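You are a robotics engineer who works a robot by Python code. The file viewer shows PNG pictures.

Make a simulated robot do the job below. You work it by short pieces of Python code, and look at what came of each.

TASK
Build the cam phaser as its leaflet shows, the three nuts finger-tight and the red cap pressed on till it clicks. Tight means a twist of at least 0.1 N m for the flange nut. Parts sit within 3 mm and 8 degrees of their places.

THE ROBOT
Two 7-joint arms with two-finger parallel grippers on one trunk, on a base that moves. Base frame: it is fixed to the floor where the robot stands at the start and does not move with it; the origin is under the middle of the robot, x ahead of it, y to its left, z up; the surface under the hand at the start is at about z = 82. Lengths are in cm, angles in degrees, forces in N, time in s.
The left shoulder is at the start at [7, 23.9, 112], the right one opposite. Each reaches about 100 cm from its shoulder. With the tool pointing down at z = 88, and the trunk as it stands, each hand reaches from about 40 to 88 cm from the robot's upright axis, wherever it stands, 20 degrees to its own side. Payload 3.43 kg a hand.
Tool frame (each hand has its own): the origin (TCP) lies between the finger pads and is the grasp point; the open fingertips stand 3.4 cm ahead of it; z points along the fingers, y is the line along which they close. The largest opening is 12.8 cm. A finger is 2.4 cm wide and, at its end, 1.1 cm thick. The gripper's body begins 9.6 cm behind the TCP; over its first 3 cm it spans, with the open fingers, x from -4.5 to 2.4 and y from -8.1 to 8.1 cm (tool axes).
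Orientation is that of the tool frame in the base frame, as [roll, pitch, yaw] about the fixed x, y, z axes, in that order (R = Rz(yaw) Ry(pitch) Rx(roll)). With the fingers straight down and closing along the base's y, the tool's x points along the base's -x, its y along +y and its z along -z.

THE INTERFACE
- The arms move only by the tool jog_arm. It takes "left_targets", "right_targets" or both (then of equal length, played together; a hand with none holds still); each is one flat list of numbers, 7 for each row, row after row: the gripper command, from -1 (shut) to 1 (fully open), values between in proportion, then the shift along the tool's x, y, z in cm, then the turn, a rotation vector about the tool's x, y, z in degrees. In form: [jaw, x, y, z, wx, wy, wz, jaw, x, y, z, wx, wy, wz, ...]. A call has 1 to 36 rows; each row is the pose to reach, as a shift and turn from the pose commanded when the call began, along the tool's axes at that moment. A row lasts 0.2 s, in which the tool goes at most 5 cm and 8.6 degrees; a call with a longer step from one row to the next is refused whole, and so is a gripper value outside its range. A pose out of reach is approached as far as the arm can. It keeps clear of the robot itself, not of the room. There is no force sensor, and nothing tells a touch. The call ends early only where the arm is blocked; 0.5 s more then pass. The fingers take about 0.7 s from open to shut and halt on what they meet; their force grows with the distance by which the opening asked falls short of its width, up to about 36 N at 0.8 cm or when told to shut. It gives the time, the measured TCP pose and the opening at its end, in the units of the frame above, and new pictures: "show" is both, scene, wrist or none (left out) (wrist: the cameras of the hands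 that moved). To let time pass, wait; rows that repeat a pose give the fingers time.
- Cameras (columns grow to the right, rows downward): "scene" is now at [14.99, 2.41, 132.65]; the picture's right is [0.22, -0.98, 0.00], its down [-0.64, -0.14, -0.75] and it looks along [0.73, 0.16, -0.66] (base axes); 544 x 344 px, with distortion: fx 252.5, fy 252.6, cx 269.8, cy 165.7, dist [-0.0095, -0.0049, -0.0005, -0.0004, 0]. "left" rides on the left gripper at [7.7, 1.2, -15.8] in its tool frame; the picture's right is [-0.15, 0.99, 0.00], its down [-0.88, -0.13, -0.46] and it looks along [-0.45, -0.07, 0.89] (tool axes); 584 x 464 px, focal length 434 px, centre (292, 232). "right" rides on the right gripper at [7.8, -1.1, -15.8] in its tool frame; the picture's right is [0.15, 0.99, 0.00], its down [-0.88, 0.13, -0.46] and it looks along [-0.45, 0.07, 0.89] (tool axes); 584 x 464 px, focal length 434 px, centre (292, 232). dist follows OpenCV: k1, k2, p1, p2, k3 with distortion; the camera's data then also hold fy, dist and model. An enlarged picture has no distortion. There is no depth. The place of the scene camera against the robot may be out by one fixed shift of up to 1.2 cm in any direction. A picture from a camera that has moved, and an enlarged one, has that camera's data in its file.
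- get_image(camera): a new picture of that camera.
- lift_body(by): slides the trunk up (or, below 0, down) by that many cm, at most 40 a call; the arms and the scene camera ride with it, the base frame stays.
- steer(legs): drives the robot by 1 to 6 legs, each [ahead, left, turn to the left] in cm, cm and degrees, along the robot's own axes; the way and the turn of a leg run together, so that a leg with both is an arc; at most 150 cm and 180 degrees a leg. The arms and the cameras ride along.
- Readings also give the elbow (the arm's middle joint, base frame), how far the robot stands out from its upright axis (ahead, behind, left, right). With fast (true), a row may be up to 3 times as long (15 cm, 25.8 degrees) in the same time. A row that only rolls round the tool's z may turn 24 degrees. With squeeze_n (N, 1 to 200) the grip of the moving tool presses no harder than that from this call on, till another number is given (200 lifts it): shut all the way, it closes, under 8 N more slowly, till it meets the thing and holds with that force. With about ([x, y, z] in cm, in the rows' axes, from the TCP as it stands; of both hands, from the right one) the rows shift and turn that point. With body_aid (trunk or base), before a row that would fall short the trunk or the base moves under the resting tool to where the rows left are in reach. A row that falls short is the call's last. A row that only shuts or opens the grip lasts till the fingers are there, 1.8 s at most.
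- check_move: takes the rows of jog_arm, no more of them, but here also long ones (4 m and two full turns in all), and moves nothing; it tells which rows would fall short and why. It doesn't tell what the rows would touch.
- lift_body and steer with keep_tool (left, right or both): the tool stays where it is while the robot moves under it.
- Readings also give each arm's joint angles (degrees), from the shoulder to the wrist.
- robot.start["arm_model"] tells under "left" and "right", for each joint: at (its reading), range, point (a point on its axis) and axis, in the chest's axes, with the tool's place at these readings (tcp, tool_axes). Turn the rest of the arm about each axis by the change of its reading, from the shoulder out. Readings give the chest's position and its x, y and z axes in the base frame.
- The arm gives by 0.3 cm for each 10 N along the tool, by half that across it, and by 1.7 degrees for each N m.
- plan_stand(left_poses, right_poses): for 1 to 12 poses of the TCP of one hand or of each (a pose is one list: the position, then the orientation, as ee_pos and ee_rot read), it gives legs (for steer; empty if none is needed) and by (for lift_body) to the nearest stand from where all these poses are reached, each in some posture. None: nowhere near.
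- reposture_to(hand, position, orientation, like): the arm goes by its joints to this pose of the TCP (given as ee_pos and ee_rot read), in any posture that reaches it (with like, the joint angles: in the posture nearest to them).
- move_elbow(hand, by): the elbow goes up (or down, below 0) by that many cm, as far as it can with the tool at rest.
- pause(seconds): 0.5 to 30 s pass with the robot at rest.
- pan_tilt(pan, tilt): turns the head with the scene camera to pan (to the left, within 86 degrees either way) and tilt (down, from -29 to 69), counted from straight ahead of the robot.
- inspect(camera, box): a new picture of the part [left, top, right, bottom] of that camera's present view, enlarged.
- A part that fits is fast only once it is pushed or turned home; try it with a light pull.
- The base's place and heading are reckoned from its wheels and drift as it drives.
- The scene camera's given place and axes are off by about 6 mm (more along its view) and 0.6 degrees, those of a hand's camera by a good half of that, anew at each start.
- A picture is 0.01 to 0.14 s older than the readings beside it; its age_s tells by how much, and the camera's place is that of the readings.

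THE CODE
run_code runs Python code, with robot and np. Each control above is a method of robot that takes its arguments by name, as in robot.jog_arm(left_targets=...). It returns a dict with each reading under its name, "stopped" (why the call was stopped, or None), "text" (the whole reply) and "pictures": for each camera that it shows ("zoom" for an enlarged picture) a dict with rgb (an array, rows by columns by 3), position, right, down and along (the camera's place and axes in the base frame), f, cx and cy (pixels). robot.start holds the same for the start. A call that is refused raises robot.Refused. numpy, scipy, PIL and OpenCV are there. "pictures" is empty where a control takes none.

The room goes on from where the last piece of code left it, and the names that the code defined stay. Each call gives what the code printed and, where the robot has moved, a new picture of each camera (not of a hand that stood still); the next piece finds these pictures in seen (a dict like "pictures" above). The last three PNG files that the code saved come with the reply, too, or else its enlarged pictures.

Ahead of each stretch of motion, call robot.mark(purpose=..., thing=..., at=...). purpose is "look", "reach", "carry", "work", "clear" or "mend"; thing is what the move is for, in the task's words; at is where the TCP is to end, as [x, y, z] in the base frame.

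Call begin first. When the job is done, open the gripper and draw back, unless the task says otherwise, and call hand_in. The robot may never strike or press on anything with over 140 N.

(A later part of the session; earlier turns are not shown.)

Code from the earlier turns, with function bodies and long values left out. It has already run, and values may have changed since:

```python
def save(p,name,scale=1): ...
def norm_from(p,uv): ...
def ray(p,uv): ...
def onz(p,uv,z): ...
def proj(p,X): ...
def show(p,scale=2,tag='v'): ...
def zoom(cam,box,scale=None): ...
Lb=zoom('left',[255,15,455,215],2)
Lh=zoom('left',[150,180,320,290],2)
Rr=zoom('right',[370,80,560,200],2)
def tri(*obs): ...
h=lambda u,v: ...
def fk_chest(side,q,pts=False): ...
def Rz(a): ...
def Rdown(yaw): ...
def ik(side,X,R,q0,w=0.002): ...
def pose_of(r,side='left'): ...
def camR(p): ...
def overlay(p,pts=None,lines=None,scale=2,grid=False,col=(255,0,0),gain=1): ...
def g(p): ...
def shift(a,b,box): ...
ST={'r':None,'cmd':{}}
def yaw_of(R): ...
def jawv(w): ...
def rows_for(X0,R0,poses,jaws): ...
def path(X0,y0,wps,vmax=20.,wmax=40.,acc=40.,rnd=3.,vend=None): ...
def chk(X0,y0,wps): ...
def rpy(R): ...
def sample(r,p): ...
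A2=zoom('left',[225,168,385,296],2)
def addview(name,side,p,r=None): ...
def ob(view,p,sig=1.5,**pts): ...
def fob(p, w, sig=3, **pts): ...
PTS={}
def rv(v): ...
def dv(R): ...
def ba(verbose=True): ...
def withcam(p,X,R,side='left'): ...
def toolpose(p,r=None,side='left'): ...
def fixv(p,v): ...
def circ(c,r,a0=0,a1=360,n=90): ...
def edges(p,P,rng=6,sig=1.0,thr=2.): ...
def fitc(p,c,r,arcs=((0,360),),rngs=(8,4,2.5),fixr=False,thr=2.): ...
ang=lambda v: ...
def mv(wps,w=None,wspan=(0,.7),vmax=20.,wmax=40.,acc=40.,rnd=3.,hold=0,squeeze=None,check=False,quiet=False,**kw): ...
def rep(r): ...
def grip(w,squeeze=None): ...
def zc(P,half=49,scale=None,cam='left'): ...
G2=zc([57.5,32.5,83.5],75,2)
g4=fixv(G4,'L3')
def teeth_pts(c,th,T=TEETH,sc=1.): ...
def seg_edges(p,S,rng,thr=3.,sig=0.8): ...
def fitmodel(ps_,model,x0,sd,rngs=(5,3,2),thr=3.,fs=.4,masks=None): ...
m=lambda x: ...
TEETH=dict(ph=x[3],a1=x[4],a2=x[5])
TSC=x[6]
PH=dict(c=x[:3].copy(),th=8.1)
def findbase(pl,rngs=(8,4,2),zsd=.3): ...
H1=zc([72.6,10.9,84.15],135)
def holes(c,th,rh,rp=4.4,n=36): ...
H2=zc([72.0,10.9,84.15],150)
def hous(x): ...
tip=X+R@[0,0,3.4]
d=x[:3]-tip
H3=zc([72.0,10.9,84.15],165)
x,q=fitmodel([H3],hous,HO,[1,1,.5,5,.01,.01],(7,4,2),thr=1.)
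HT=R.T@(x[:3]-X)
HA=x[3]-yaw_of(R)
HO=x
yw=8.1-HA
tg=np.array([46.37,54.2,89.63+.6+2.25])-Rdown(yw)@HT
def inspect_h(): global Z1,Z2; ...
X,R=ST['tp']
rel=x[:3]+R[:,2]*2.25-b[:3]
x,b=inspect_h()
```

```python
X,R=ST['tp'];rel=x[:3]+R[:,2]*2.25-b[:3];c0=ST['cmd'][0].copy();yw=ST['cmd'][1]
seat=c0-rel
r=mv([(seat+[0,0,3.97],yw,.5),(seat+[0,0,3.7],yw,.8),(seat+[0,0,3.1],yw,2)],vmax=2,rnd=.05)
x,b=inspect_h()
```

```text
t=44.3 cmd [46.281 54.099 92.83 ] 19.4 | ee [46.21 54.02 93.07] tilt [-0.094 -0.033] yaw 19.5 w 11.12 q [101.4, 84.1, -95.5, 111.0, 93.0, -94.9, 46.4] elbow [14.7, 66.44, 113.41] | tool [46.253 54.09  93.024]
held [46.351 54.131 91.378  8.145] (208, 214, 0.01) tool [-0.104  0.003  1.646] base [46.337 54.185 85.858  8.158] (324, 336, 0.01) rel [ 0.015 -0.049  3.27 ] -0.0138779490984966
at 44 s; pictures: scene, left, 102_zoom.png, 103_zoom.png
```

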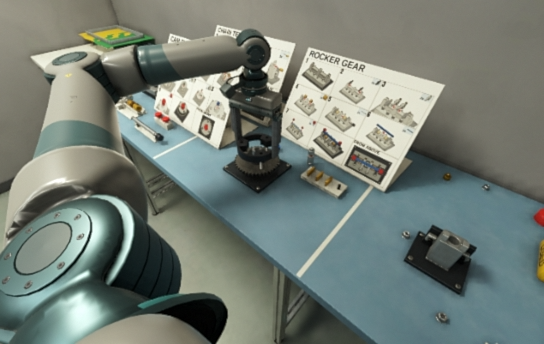

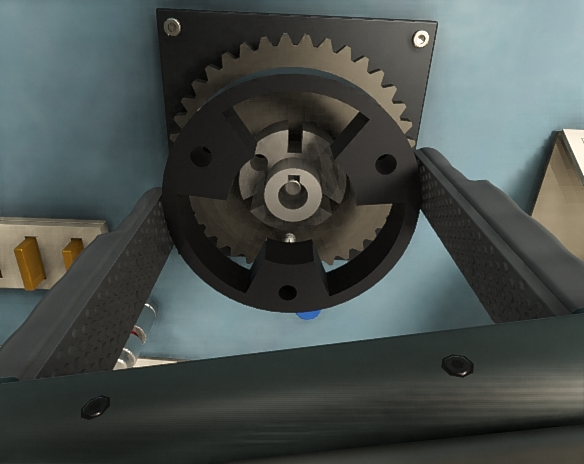

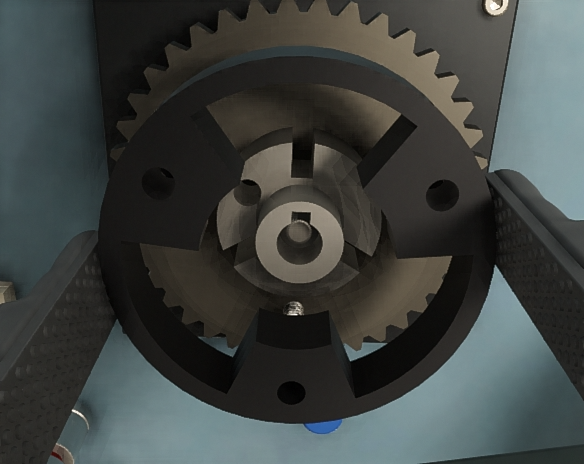

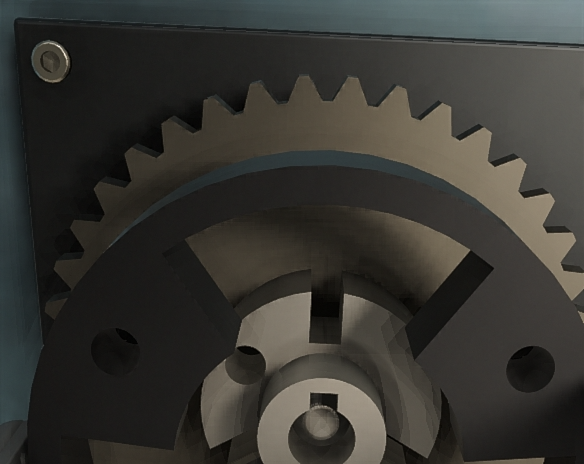

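```python
r=mv([(seat+[0,.03,-.12],yw)],vmax=4)
x,b=inspect_h()
Z=zoom('scene',[225,135,315,195],2)
```

```text
t=45.6 cmd [46.281 54.129 89.61 ] 19.4 | ee [46.36 54.17 89.76] tilt [-0.094 -0.033] yaw 19.5 w 11.12 q [97.9, 84.3, -96.9, 111.0, 91.0, -90.5, 46.2] elbow [14.61, 66.38, 113.31] | tool [46.315 54.177 89.736]
held [46.393 54.22  88.112  8.201] (131, 162, 0.23) tool [-0.087  0.011  1.624] base [46.354 54.179 85.832  8.153] (264, 302, 0.01) rel [0.038 0.045 0.03 ] 0.04735576823630261
v033.png
at 46 s; pictures: scene, left, v033.png
```

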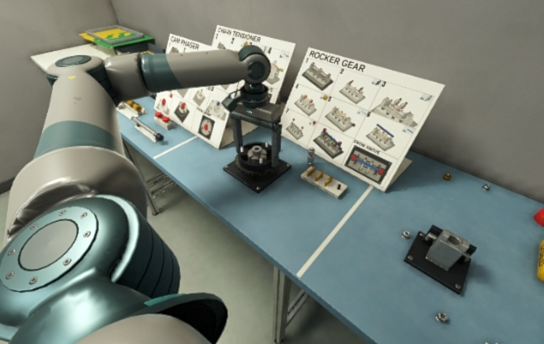

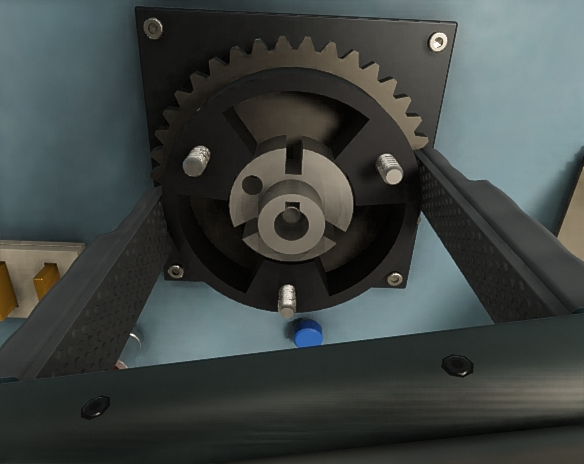

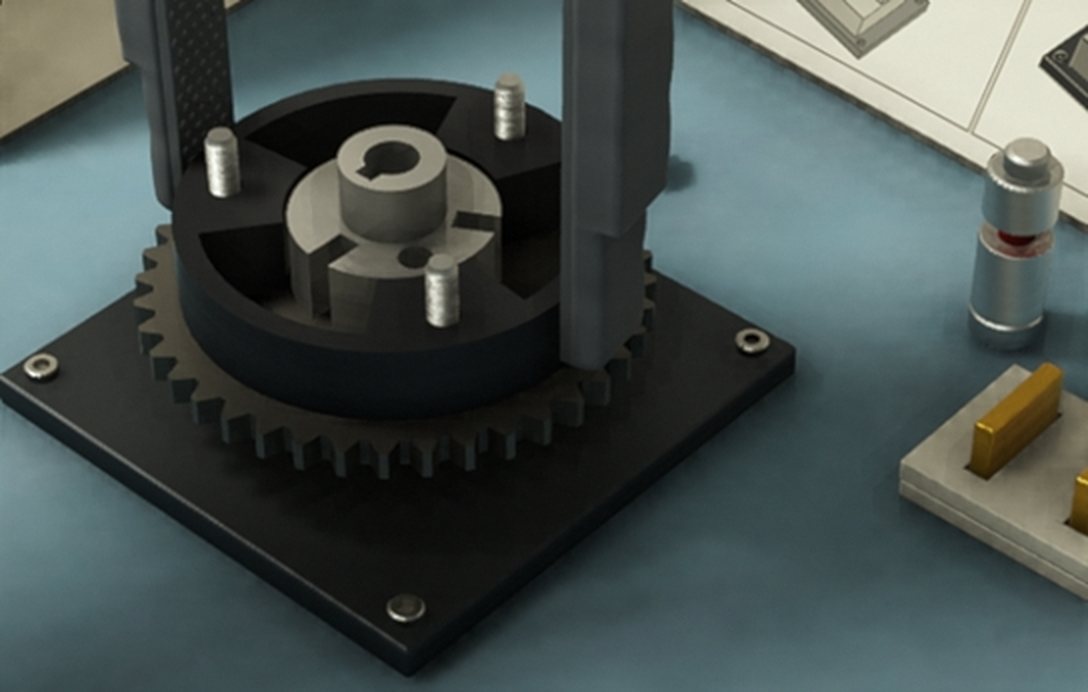

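```python
def u(a): return np.array([np.cos(np.radians(a)),np.sin(np.radians(a)),0.])
def line(a,b,n=12,t0=.1,t1=.9): return np.array(a)+(np.array(b)-np.array(a))*np.linspace(t0,t1,n)[:,None]
def rotor_m(c,th,n=12):
    """c: centre of the body's top; th: keyway direction"""
    c=np.array(c);S=[]
    for k in(0,120,240):
        e,f=u(th+k),u(th+k+90)
        for s in(-1,1): S.append(line(c+1.58*e+s*.352*f,c+2.68*e+s*.352*f,n))
        S.append(circ(c,2.7,th+k+15,th+k+105,n))
        S.append(circ(c+[0,0,1.7],1.348,th+k,th+k+120,n))
        S.append(circ(c+1.99*u(th+60),.447,k,k+120,n))
    return np.array(S)
Z3=zc(PH['c']+[0,0,2.2],85)
xr,q=fitmodel([Z3],lambda x:rotor_m(x[:3],x[3]),np.r_[b[:3]+[0,0,2.2],188.1],[1,1,.5,10],(8,4,2),thr=1.5);print(xr,q,'rel',xr[:3]-b[:3],xr[3]-b[3])
overlay(Z3,None,list(rotor_m(xr[:3],xr[3])),gain=1.4)
def vane_top(c,th,L,W,n=12):
    c=np.array(c);e,f=u(th),u(th+90)
    return np.array([line(c-L/2*e+s*W/2*f,c+L/2*e+s*W/2*f,n) for s in(-1,1)]+[line(c+s*L/2*e-W/2*f,c+s*L/2*e+W/2*f,n,.2,.8) for s in(-1,1)])
a2=fixv(A2,'L1');lh=fixv(Lh,'L0');rr=fixv(Rr,'R0');g2=fixv(G2,'L2')
for ca,cl in [([(577,416),(600,446),(398,558),(374,530)],[(312,436),(283,445),(354,603),(384,595)]),([(696,590),(718,618),(518,722),(496,696)],[(484,389),(455,397),(524,556),(553,548)]),([(806,752),(828,780),(632,880),(610,854)],[(659,339),(630,347),(694,510),(723,502)])]:
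    P=np.array([tri((a2,h(*i)),(lh,h(*j)))[0] for i,j in zip([ca[1],ca[0],ca[3],ca[2]],cl)]);print(P.mean(0),np.linalg.norm(P[0]-P[1]),np.linalg.norm(P[1]-P[2]),ang(P[2]+P[3]-P[0]-P[1]),P[:,2])
```

```text
[ 46.425  54.205  87.948 187.841] (146, 175, 0.27) rel [0.071 0.025 2.116] 179.68812562747263
[57.149 35.527 84.709] 0.5203924088463202 3.0718405945927927 8.122118329923723 [84.695 84.683 84.738 84.721]
[56.724 38.499 84.691] 0.5103281113550451 3.0917113838698307 8.302327160328169 [84.731 84.699 84.67  84.665]
[56.302 41.46  84.681] 0.5161617049462558 3.0881848428455645 8.231370918063284 [84.714 84.641 84.666 84.703]
at 46 s; pictures: v034.png
```

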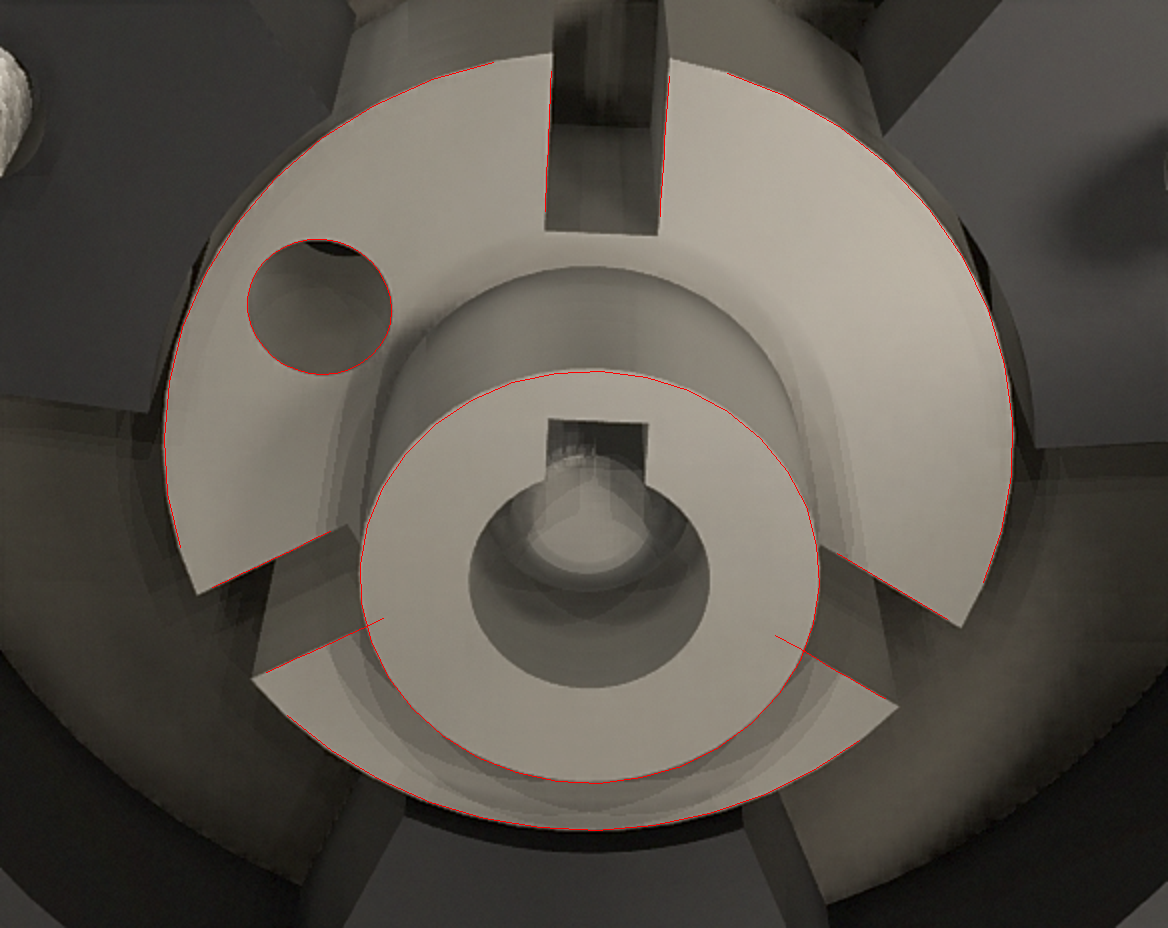

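```python
RS=dict(R=2.7,Rh=1.348,hh=1.7,rp=1.99,sw=.352,ph=.447)
def rotor_m(c,th,n=12,P=None):
    P=P or RS;c=np.array(c);S=[]
    for k in(0,120,240):
        e,f=u(th+k),u(th+k+90)
        for s in(-1,1): S.append(line(c+1.58*e+s*P['sw']*f,c+2.68*e+s*P['sw']*f,n))
        S.append(circ(c,P['R'],th+k+15,th+k+105,n))
        S.append(circ(c+[0,0,P['hh']],P['Rh'],th+k,th+k+120,n))
        S.append(circ(c+P['rp']*u(th+60),P['ph'],k,k+120,n))
    return np.array(S)
ks=list(RS)
xx,q=fitmodel([Z3],lambda x:rotor_m(x[:3],x[3],P=dict(zip(ks,x[4:]))),np.r_[xr[:2],b[2]+2.2,xr[3],list(RS.values())],[1,1,.0005,10]+[.2]*6,(5,3,2),thr=1.5);print(xx,q,'rel',xx[:3]-b[:3])
RS=dict(zip(ks,xx[4:]));RREL=xx[:3]-b[:3];RTH=xx[3]-b[3]
robot.mark(purpose='clear',thing='housing',at=[46.3,54.1,95])
r=grip(12.6)
X=ST['cmd'][0];V=[np.array([56.30,41.46,84.69]),np.array([56.72,38.50,84.69]),np.array([57.15,35.53,84.69])]
robot.mark(purpose='reach',thing='first vane',at=[56.3,41.46,87.4])
r=mv([([X[0],X[1],95.5],19.4,12),([V[0][0],V[0][1],95.5],8.2),(V[0]+[0,0,3.4+1.6],8.2,10),(V[0]+[0,0,3.4+.7],8.2,2.5)],w=2.0,wspan=(.25,.65),rnd=3)
W1=zc(V[0],60,2)
```

```text
[ 46.39   54.196  88.032 187.826   2.691   1.344   1.662   1.975   0.347   0.445] (174, 175, 0.04) rel [0.035 0.016 2.2  ]
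t=46.3 cmd [46.281 54.129 89.61 ] 19.4 | ee [46.39 54.1  89.66] tilt [-0.094 -0.033] yaw 19.5 w 12.63 q [97.8, 84.2, -96.9, 110.8, 91.0, -90.5, 46.1] elbow [14.36, 66.21, 113.01] | tool [46.384 54.084 89.721]
t=49.1 cmd [56.3  41.46 88.79] 8.2 | ee [56.29 41.41 88.84] tilt [-0.184 -0.127] yaw 8.1 w 2.03 q [96.5, 64.0, -98.7, 105.4, 92.1, -86.4, 49.2] elbow [28.49, 60.83, 114.76] | tool [56.345 41.423 88.875]
v035.png
at 49 s; pictures: scene, left, v035.png
```

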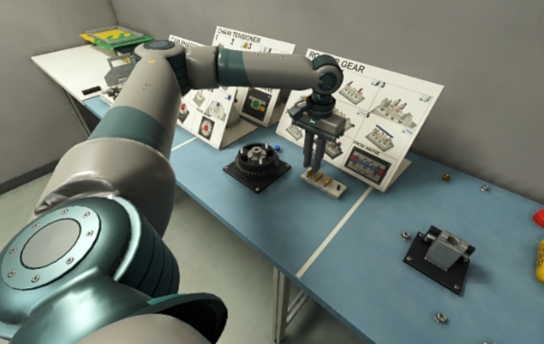

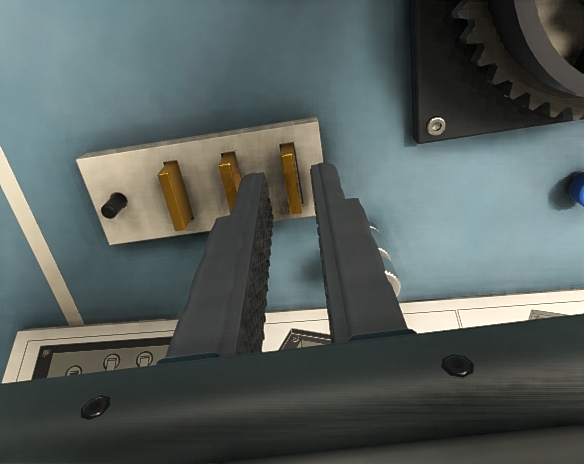

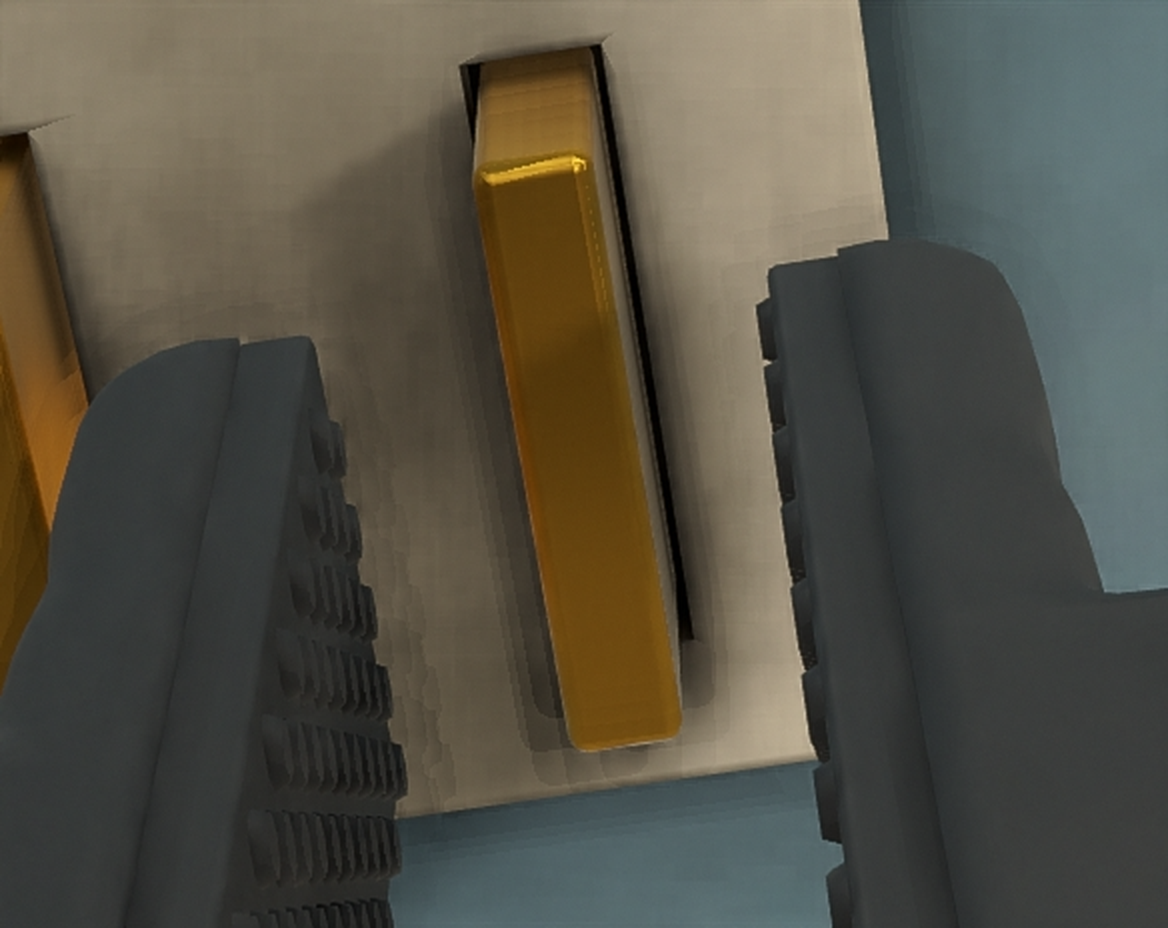

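```python
W2=zc([56.9,37,83.15],140,2)
E=onz(W1,[h(473,176),h(592,160),h(680,738),h(574,750)],84.67);print(E,E.mean(0),np.linalg.norm(E[0]-E[1]),np.linalg.norm(E[1]-E[2]))
addview('L4','left',ST['p'],ST['r'])
X,R=ST['tp'];tip=X+R@[0,0,3.4];d=E.mean(0)-tip;print(d)
tg=ST['cmd'][0]+[d[0],d[1],d[2]-.72]
r=mv([(tg,8.2)],vmax=5,w=1.6)
r=grip(0)
W3=zc(V[0],60,2)
```

```text
v036.png
[[54.819 40.942 84.67 ]
 [54.746 41.518 84.67 ]
 [57.816 41.938 84.67 ]
 [57.877 41.39  84.67 ]] [56.315 41.447 84.67 ] 0.5806670277968626 3.0986051517382736
[-0.022  0.022 -0.805]
t=49.8 cmd [56.278 41.482 87.265] 8.2 | ee [56.42 41.53 87.42] tilt [-0.283 -0.141] yaw 8.1 w 1.6 q [94.9, 64.0, -99.0, 105.2, 91.1, -85.0, 49.1] elbow [28.77, 61.08, 113.97] | tool [56.373 41.497 87.349]
t=50.9 cmd [56.278 41.482 87.265] 8.2 | ee [56.48 41.33 87.22] tilt [0.071 0.212] yaw 8.1 w 0.46 q [95.0, 63.9, -99.1, 105.6, 90.6, -85.0, 49.6] elbow [29.05, 61.04, 114.12] | tool [56.373 41.356 87.309]
v037.png
at 51 s; pictures: scene, left, v036.png, v037.png
```

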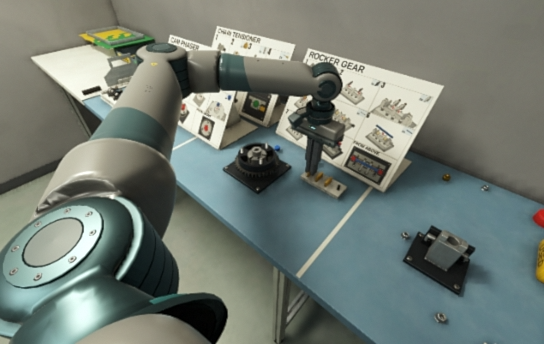

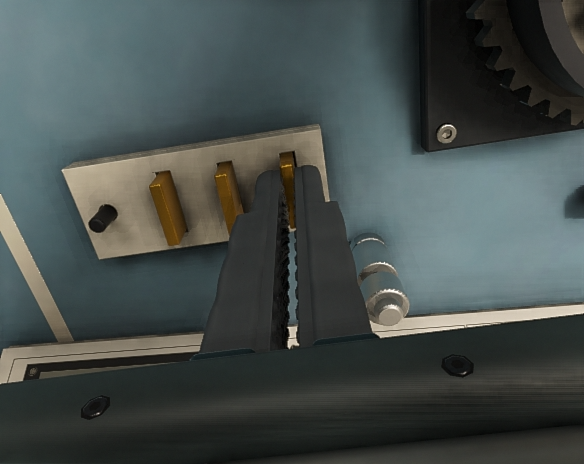

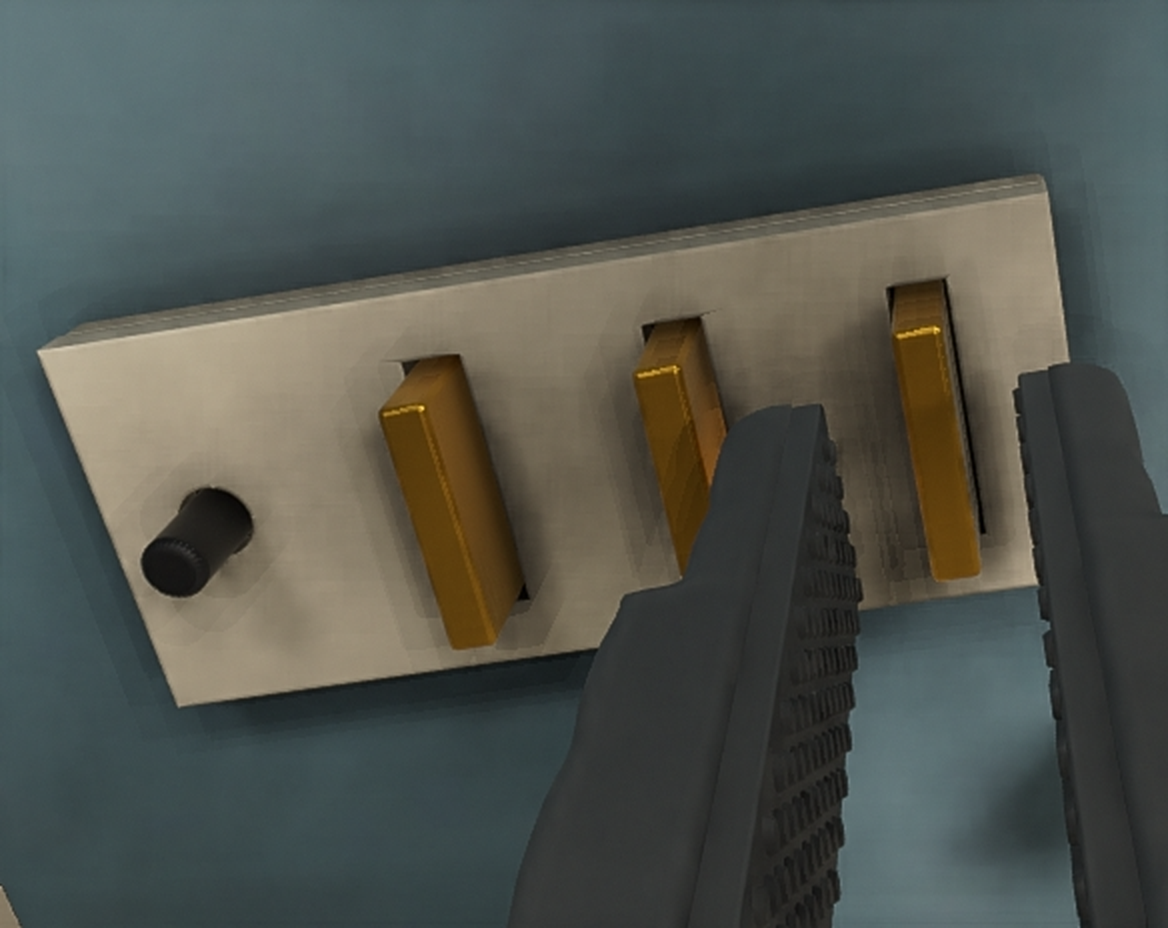

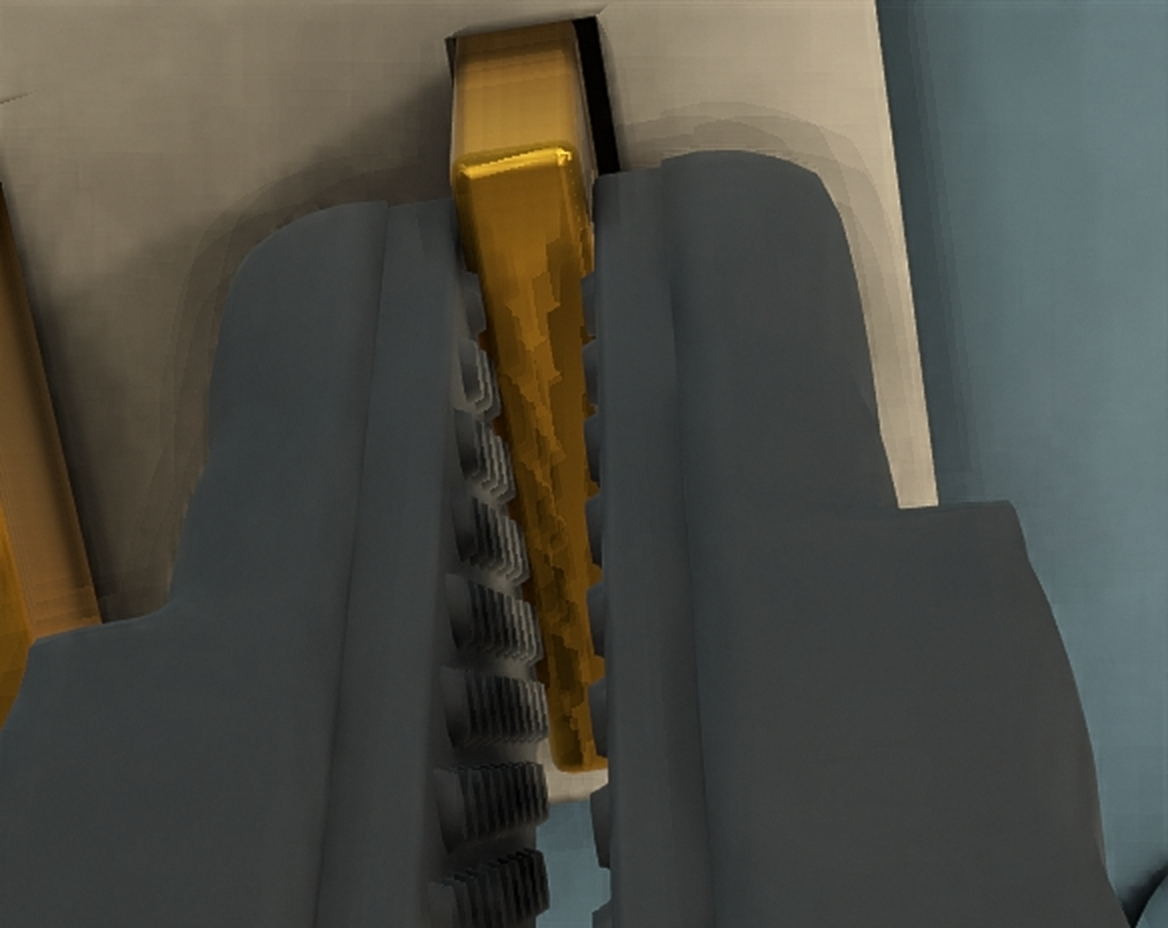

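```python
ob('L4',W2,H1=(38,351),H2=(178,707),H4=(1048,191),pin=(172,567))
fob(W1,2.03,pm=(312,336),pp=(769,267))
s=ba();print(PTS['H1'],PTS['pin'],PTS['sR'])
print(findbase([fixv(Lb,'L0')]),findbase([fixv(g4,'L3')]))
PH['c']=np.array([46.36,54.16,85.81])
def slotpos(th): return PH['c']+RREL+3.265*u(th)
X=ST['cmd'][0];sp=slotpos(187.8)
robot.mark(purpose='carry',thing='first vane',at=[float(sp[0]),float(sp[1]),91.5])
r=mv([([X[0],X[1],89],8.2,5),([X[0],X[1],96],8.2,14),([sp[0],sp[1],96],7.8),([sp[0],sp[1],94.2],7.8,8),([sp[0],sp[1],93.4],7.8,2)],rnd=2.5)
X,R=ST['tp']
W4=zc(X+R@[0,0,3.4],60,2);W5=zc(PH['c']+[-1.5,0,1],175,2)
```

```text
cal [-0.236 -0.048  0.221 -0.29  -0.082  0.392] sd [0.035 0.031 0.053 0.082 0.093 0.05 ] finger [-0.031  0.023 -0.007] cost 78 131
big [] finger res [-0.2  0.4  1.1 -0.5 -0.2  0.3  0.9  0.4 -0.4 -0.3 -0.7  0.   0.6 -0.3 -0.7  0.4 -1.2 -0.3  0.6 -0.3]
L0 [ 0.014 -0.05   0.044 -0.022  0.009 -0.003]
R0 [-0.002  0.002 -0.003 -0.004 -0.009 -0.003]
L1 [-0.021  0.031 -0.018  0.003  0.006 -0.006]
L2 [-0.01   0.036 -0.015 -0.016 -0.035 -0.001]
L3 [-0.04  -0.055 -0.04  -0.027  0.035 -0.018]
L4 [-0.037  0.005 -0.023 -0.029  0.023 -0.008]
[55.344 30.528 83.142] [57.611 32.25  84.621] [44.79  50.093 89.595]
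(array([46.401, 54.16 , 85.748,  8.092]), (315, 317, 0.01)) (array([46.4  , 54.158, 85.774,  8.104]), (227, 243, 0.01))
t=53.9 cmd [43.16  53.733 93.4  ] 7.8 | ee [43.23 53.79 93.43] tilt [0.099 0.013] yaw 7.6 w 0.46 q [102.5, 87.6, -95.1, 115.6, 93.5, -96.3, 35.8] elbow [11.68, 66.89, 113.25] | tool [43.245 53.776 93.357]
v038.png
v039.png
at 54 s; pictures: scene, left, v038.png, v039.png
```

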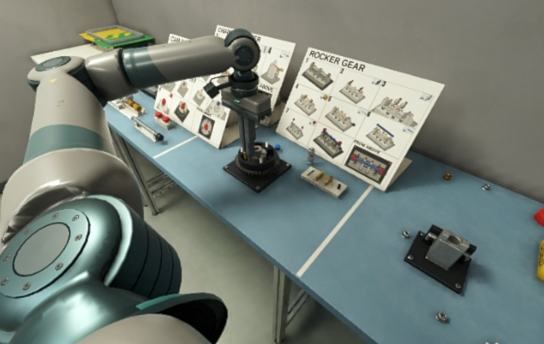

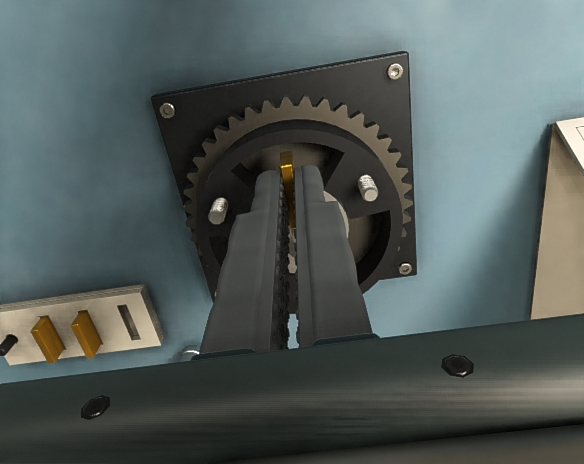

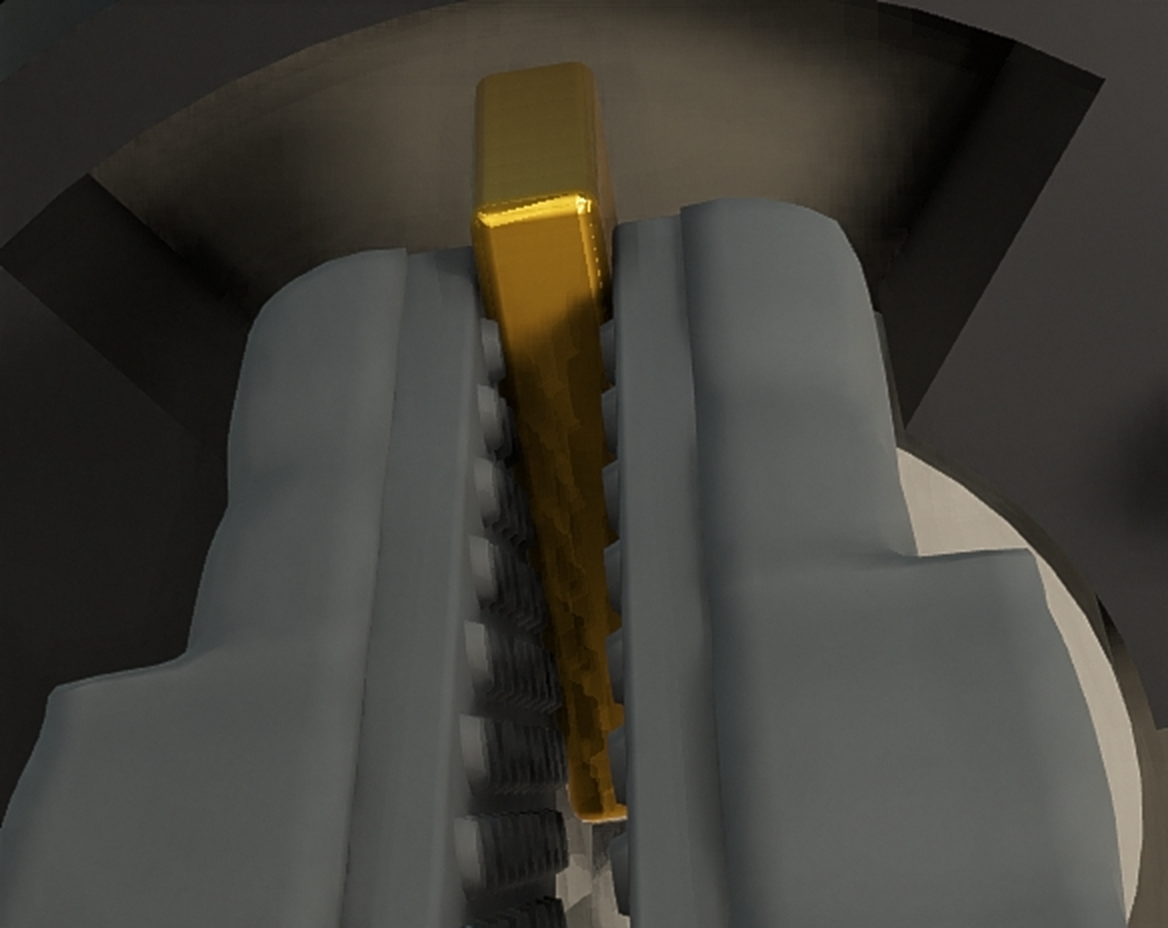

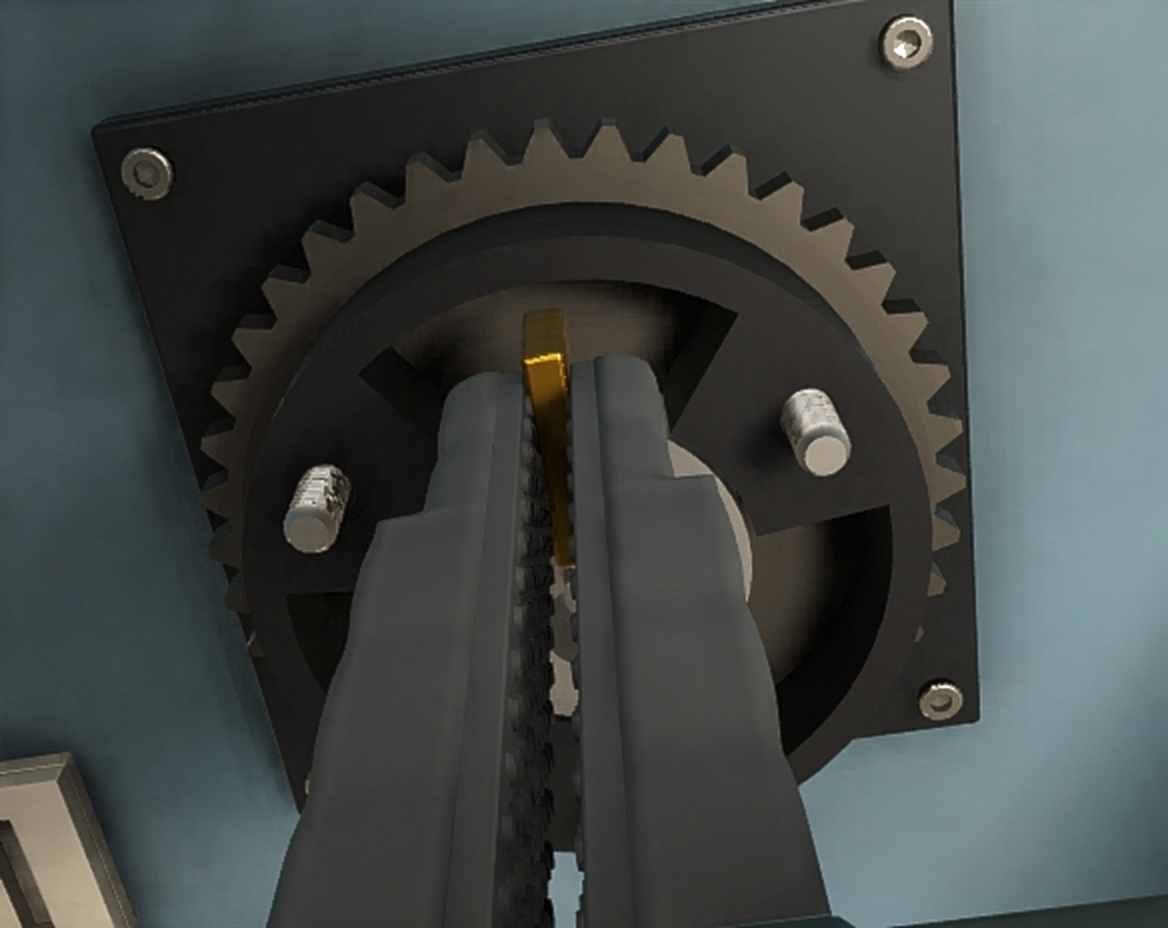

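```python
def intool(p,uv,zt,tp=None):
    X,R=tp or ST['tp'];d=ray(p,uv)@R;o=R.T@(p['position']-X);t=(zt-o[2])/d[:,2];P=o+d*t[:,None]
    return P[0] if len(P)==1 else P
print(intool(W4,[h(472,212),h(592,196),h(571,819),h(600,821)],2.65))
for zt in(4.7,4.8,4.9):print(intool(W4,[h(476,78),h(592,62)],zt))
b,q=findbase([W5]);print(b,q)
X,R=ST['tp'];print(X+R@[0,0,4.8]-(b[:3]+RREL+3.265*u(b[3]+RTH)),yaw_of(R)-b[3])
hh=fitc(W5,b[:3]+[0,0,2.25],4.95,arcs=((160,218),(40,95)),thr=1,rngs=(4,2));print(hh,hh[0]-b[:3])
```

```text
[[ 1.577 -0.265  2.65 ]
 [ 1.568  0.28   2.65 ]
 [-1.509 -0.299  2.65 ]
 [-1.542 -0.163  2.65 ]]
[[ 1.585 -0.291  4.7  ]
 [ 1.577  0.287  4.7  ]]
[[ 1.556 -0.298  4.8  ]
 [ 1.547  0.283  4.8  ]]
[[ 1.526 -0.305  4.9  ]
 [ 1.518  0.278  4.9  ]]
[46.345 54.139 85.726  8.081] (184, 202, 0.01)
[0.11  0.079 0.631] -0.4110102816750416
(array([46.38 , 54.174, 87.976]), np.float64(4.940410442049374), 0.002751169641577622, 35) [0.035 0.034 2.25 ]
at 54 s; pictures: none, as the robot has not moved
```

```python
VT=np.array([.01,0,4.78])
def vane_rel(th,show=False):
    global W5
    X,R=ST['tp']
    W5=zc(PH['c']+[0,0,1]+1.5*R[:,0],175,2 if show else None)
    b,q=findbase([W5]);rel=X+R@VT-(b[:3]+RREL+[.0,.0,0]+3.265*u(b[3]+RTH+th))
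    e=u(b[3]+RTH+th)
    print('base',b,q,'rel',rel,'radial %.3f side %.3f'%(rel@e,rel@np.array([-e[1],e[0],0])),'yaw err %.2f'%((yaw_of(R)-b[3]-RTH-th+90)%180-90),'true tool-cmd',X-b[:3]+PH['c']-ST['cmd'][0])
    return rel
PH['c']=np.array([46.38,54.16,85.78])
rel=X+R@VT-(b[:3]+RREL+3.265*u(b[3]+RTH))
r=mv([(ST['cmd'][0]-[.8*rel[0],.8*rel[1],rel[2]-.2],7.85)],vmax=1.5)
rel=vane_rel(0)
```

```text
t=54.6 cmd [43.08  53.671 92.949] 7.8 | ee [43.1  53.71 93.  ] tilt [0.099 0.013] yaw 7.6 w 0.46 q [102.1, 87.9, -95.3, 116.1, 93.3, -95.8, 36.0] elbow [12.0, 66.29, 112.91] | tool [43.087 53.712 92.974]
base [46.394 54.167 85.777  8.069] (185, 200, 0.02) rel [-0.109 -0.021  0.217] radial 0.111 side 0.006 yaw err -0.10 true tool-cmd [-0.007  0.034  0.028]
at 55 s; pictures: scene, left, 125_zoom.png
```

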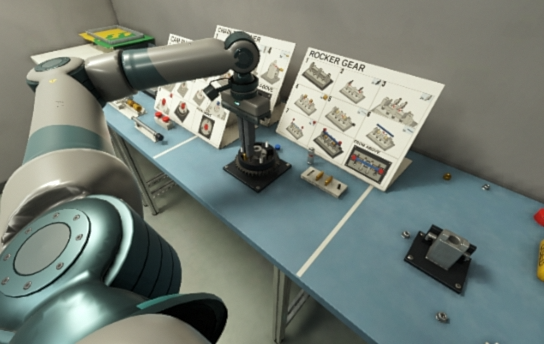

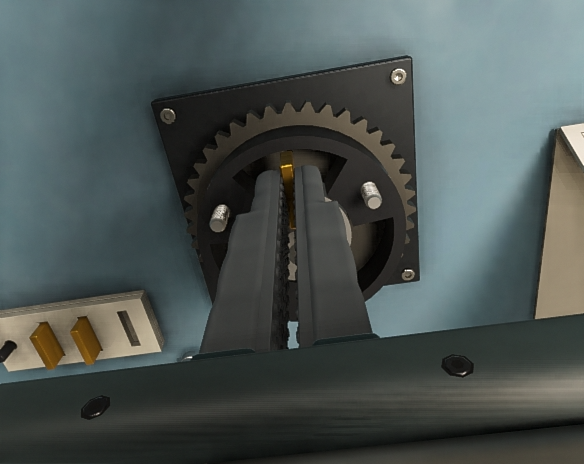

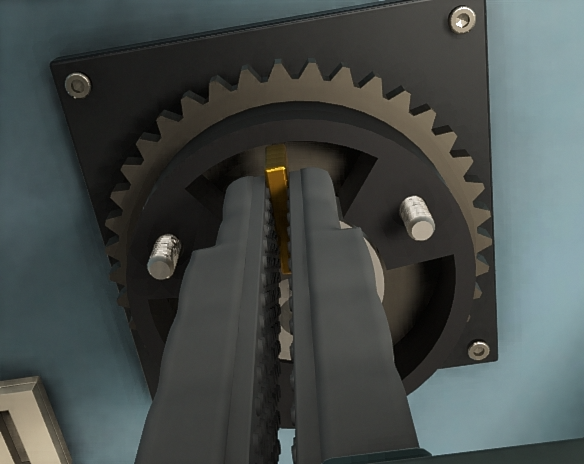

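```python
c0=ST['cmd'][0]-[rel[0],rel[1],0]
r=mv([([c0[0],c0[1],92.92],7.85,.5),([c0[0],c0[1],92.6],7.85,1),([c0[0],c0[1],91.52],7.85,2.5)],vmax=2.5,rnd=.05)
rel=vane_rel(0)
X,R=ST['tp'];W4=zc(X+R@[0,0,3.4],60,2)
Z=zoom('scene',[225,135,315,195],2)
```

```text
t=56.1 cmd [43.189 53.693 91.52 ] 7.8 | ee [43.16 53.65 91.5 ] tilt [0.086 0.112] yaw 7.6 w 0.46 q [100.5, 88.0, -96.0, 116.1, 92.2, -93.8, 35.9] elbow [11.62, 66.65, 112.89] | tool [43.129 53.705 91.495]
base [46.349 54.127 85.721  8.026] (186, 202, 0.04) rel [-0.028  0.013 -1.206] radial 0.026 side -0.017 yaw err -0.10 true tool-cmd [-0.029  0.046  0.034]
v040.png
v041.png
at 56 s; pictures: scene, left, v040.png, v041.png
```

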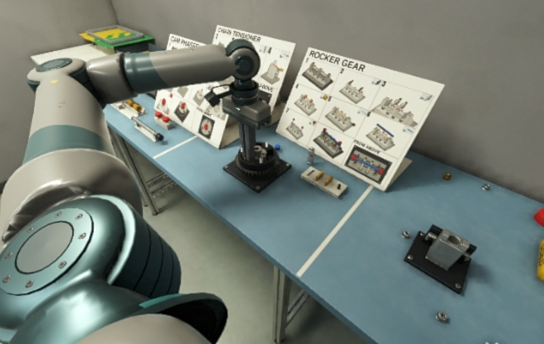

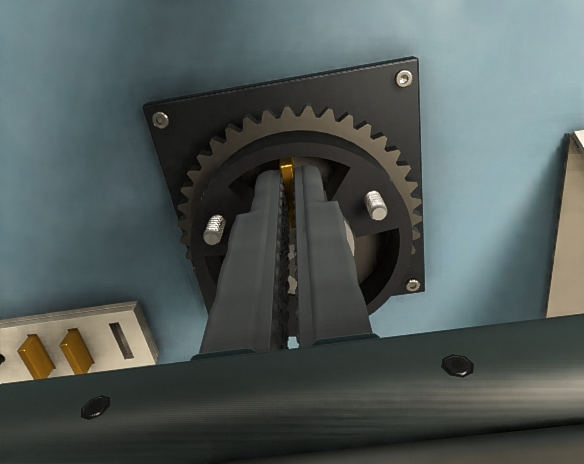

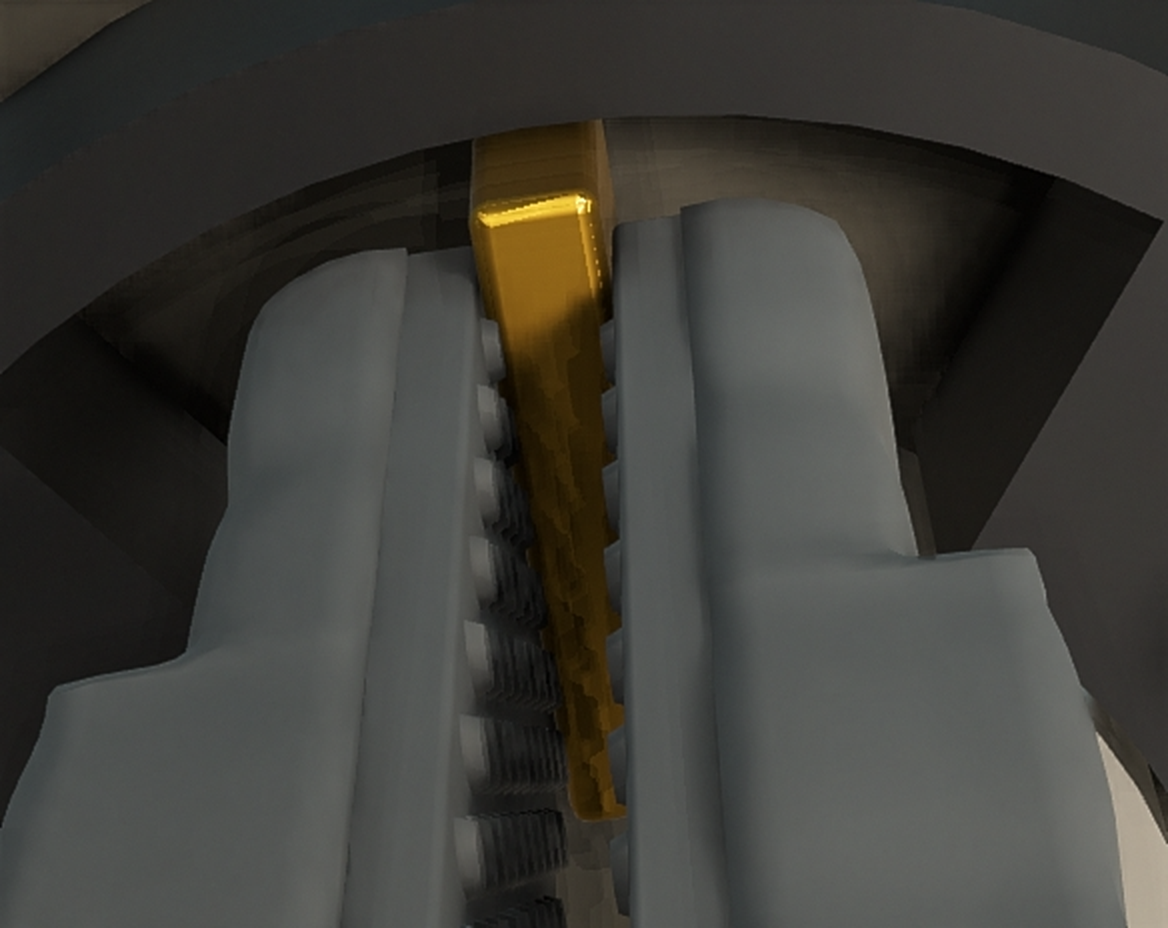

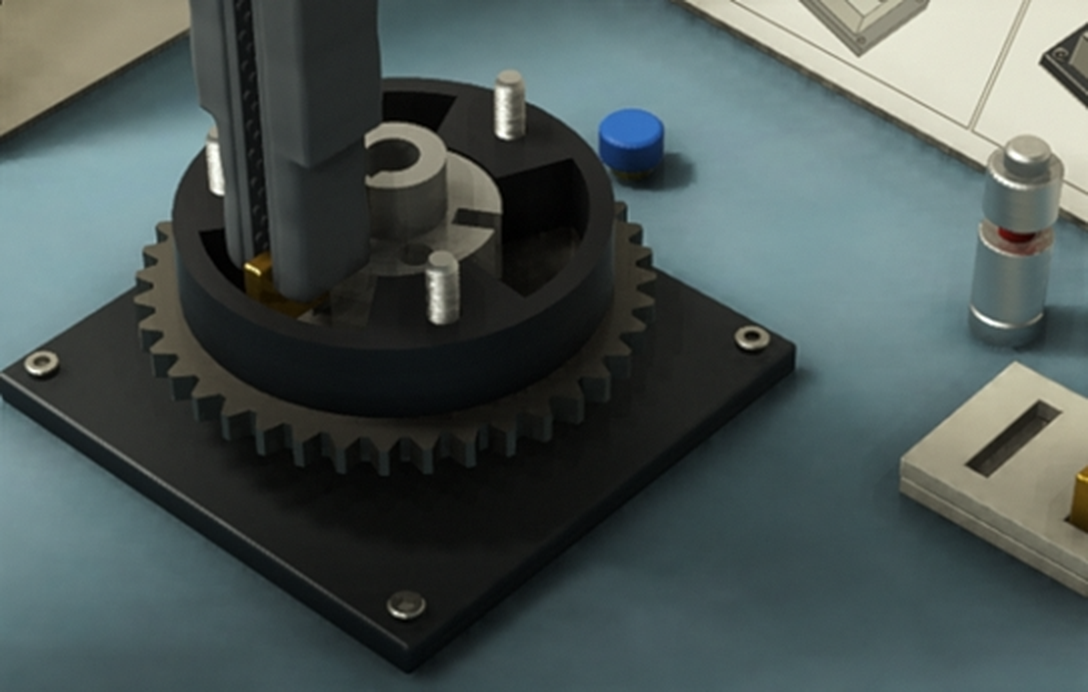

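```python
robot.mark(purpose='clear',thing='first vane',at=[43.2,53.7,95])
r=grip(1.6)
X,R=ST['tp'];W4=zc(X+R@[0,0,4],70,2)
Z=zoom('scene',[225,135,315,195],2)
```

```text
t=57.0 cmd [43.189 53.693 91.52 ] 7.8 | ee [43.16 53.63 91.49] tilt [ 0. -0.] yaw 7.8 w 1.59 q [100.5, 87.9, -96.0, 116.1, 92.3, -93.8, 35.9] elbow [11.62, 66.65, 112.89] | tool [43.175 53.712 91.56 ]
v042.png
v043.png
at 57 s; pictures: scene, left, v042.png, v043.png
```

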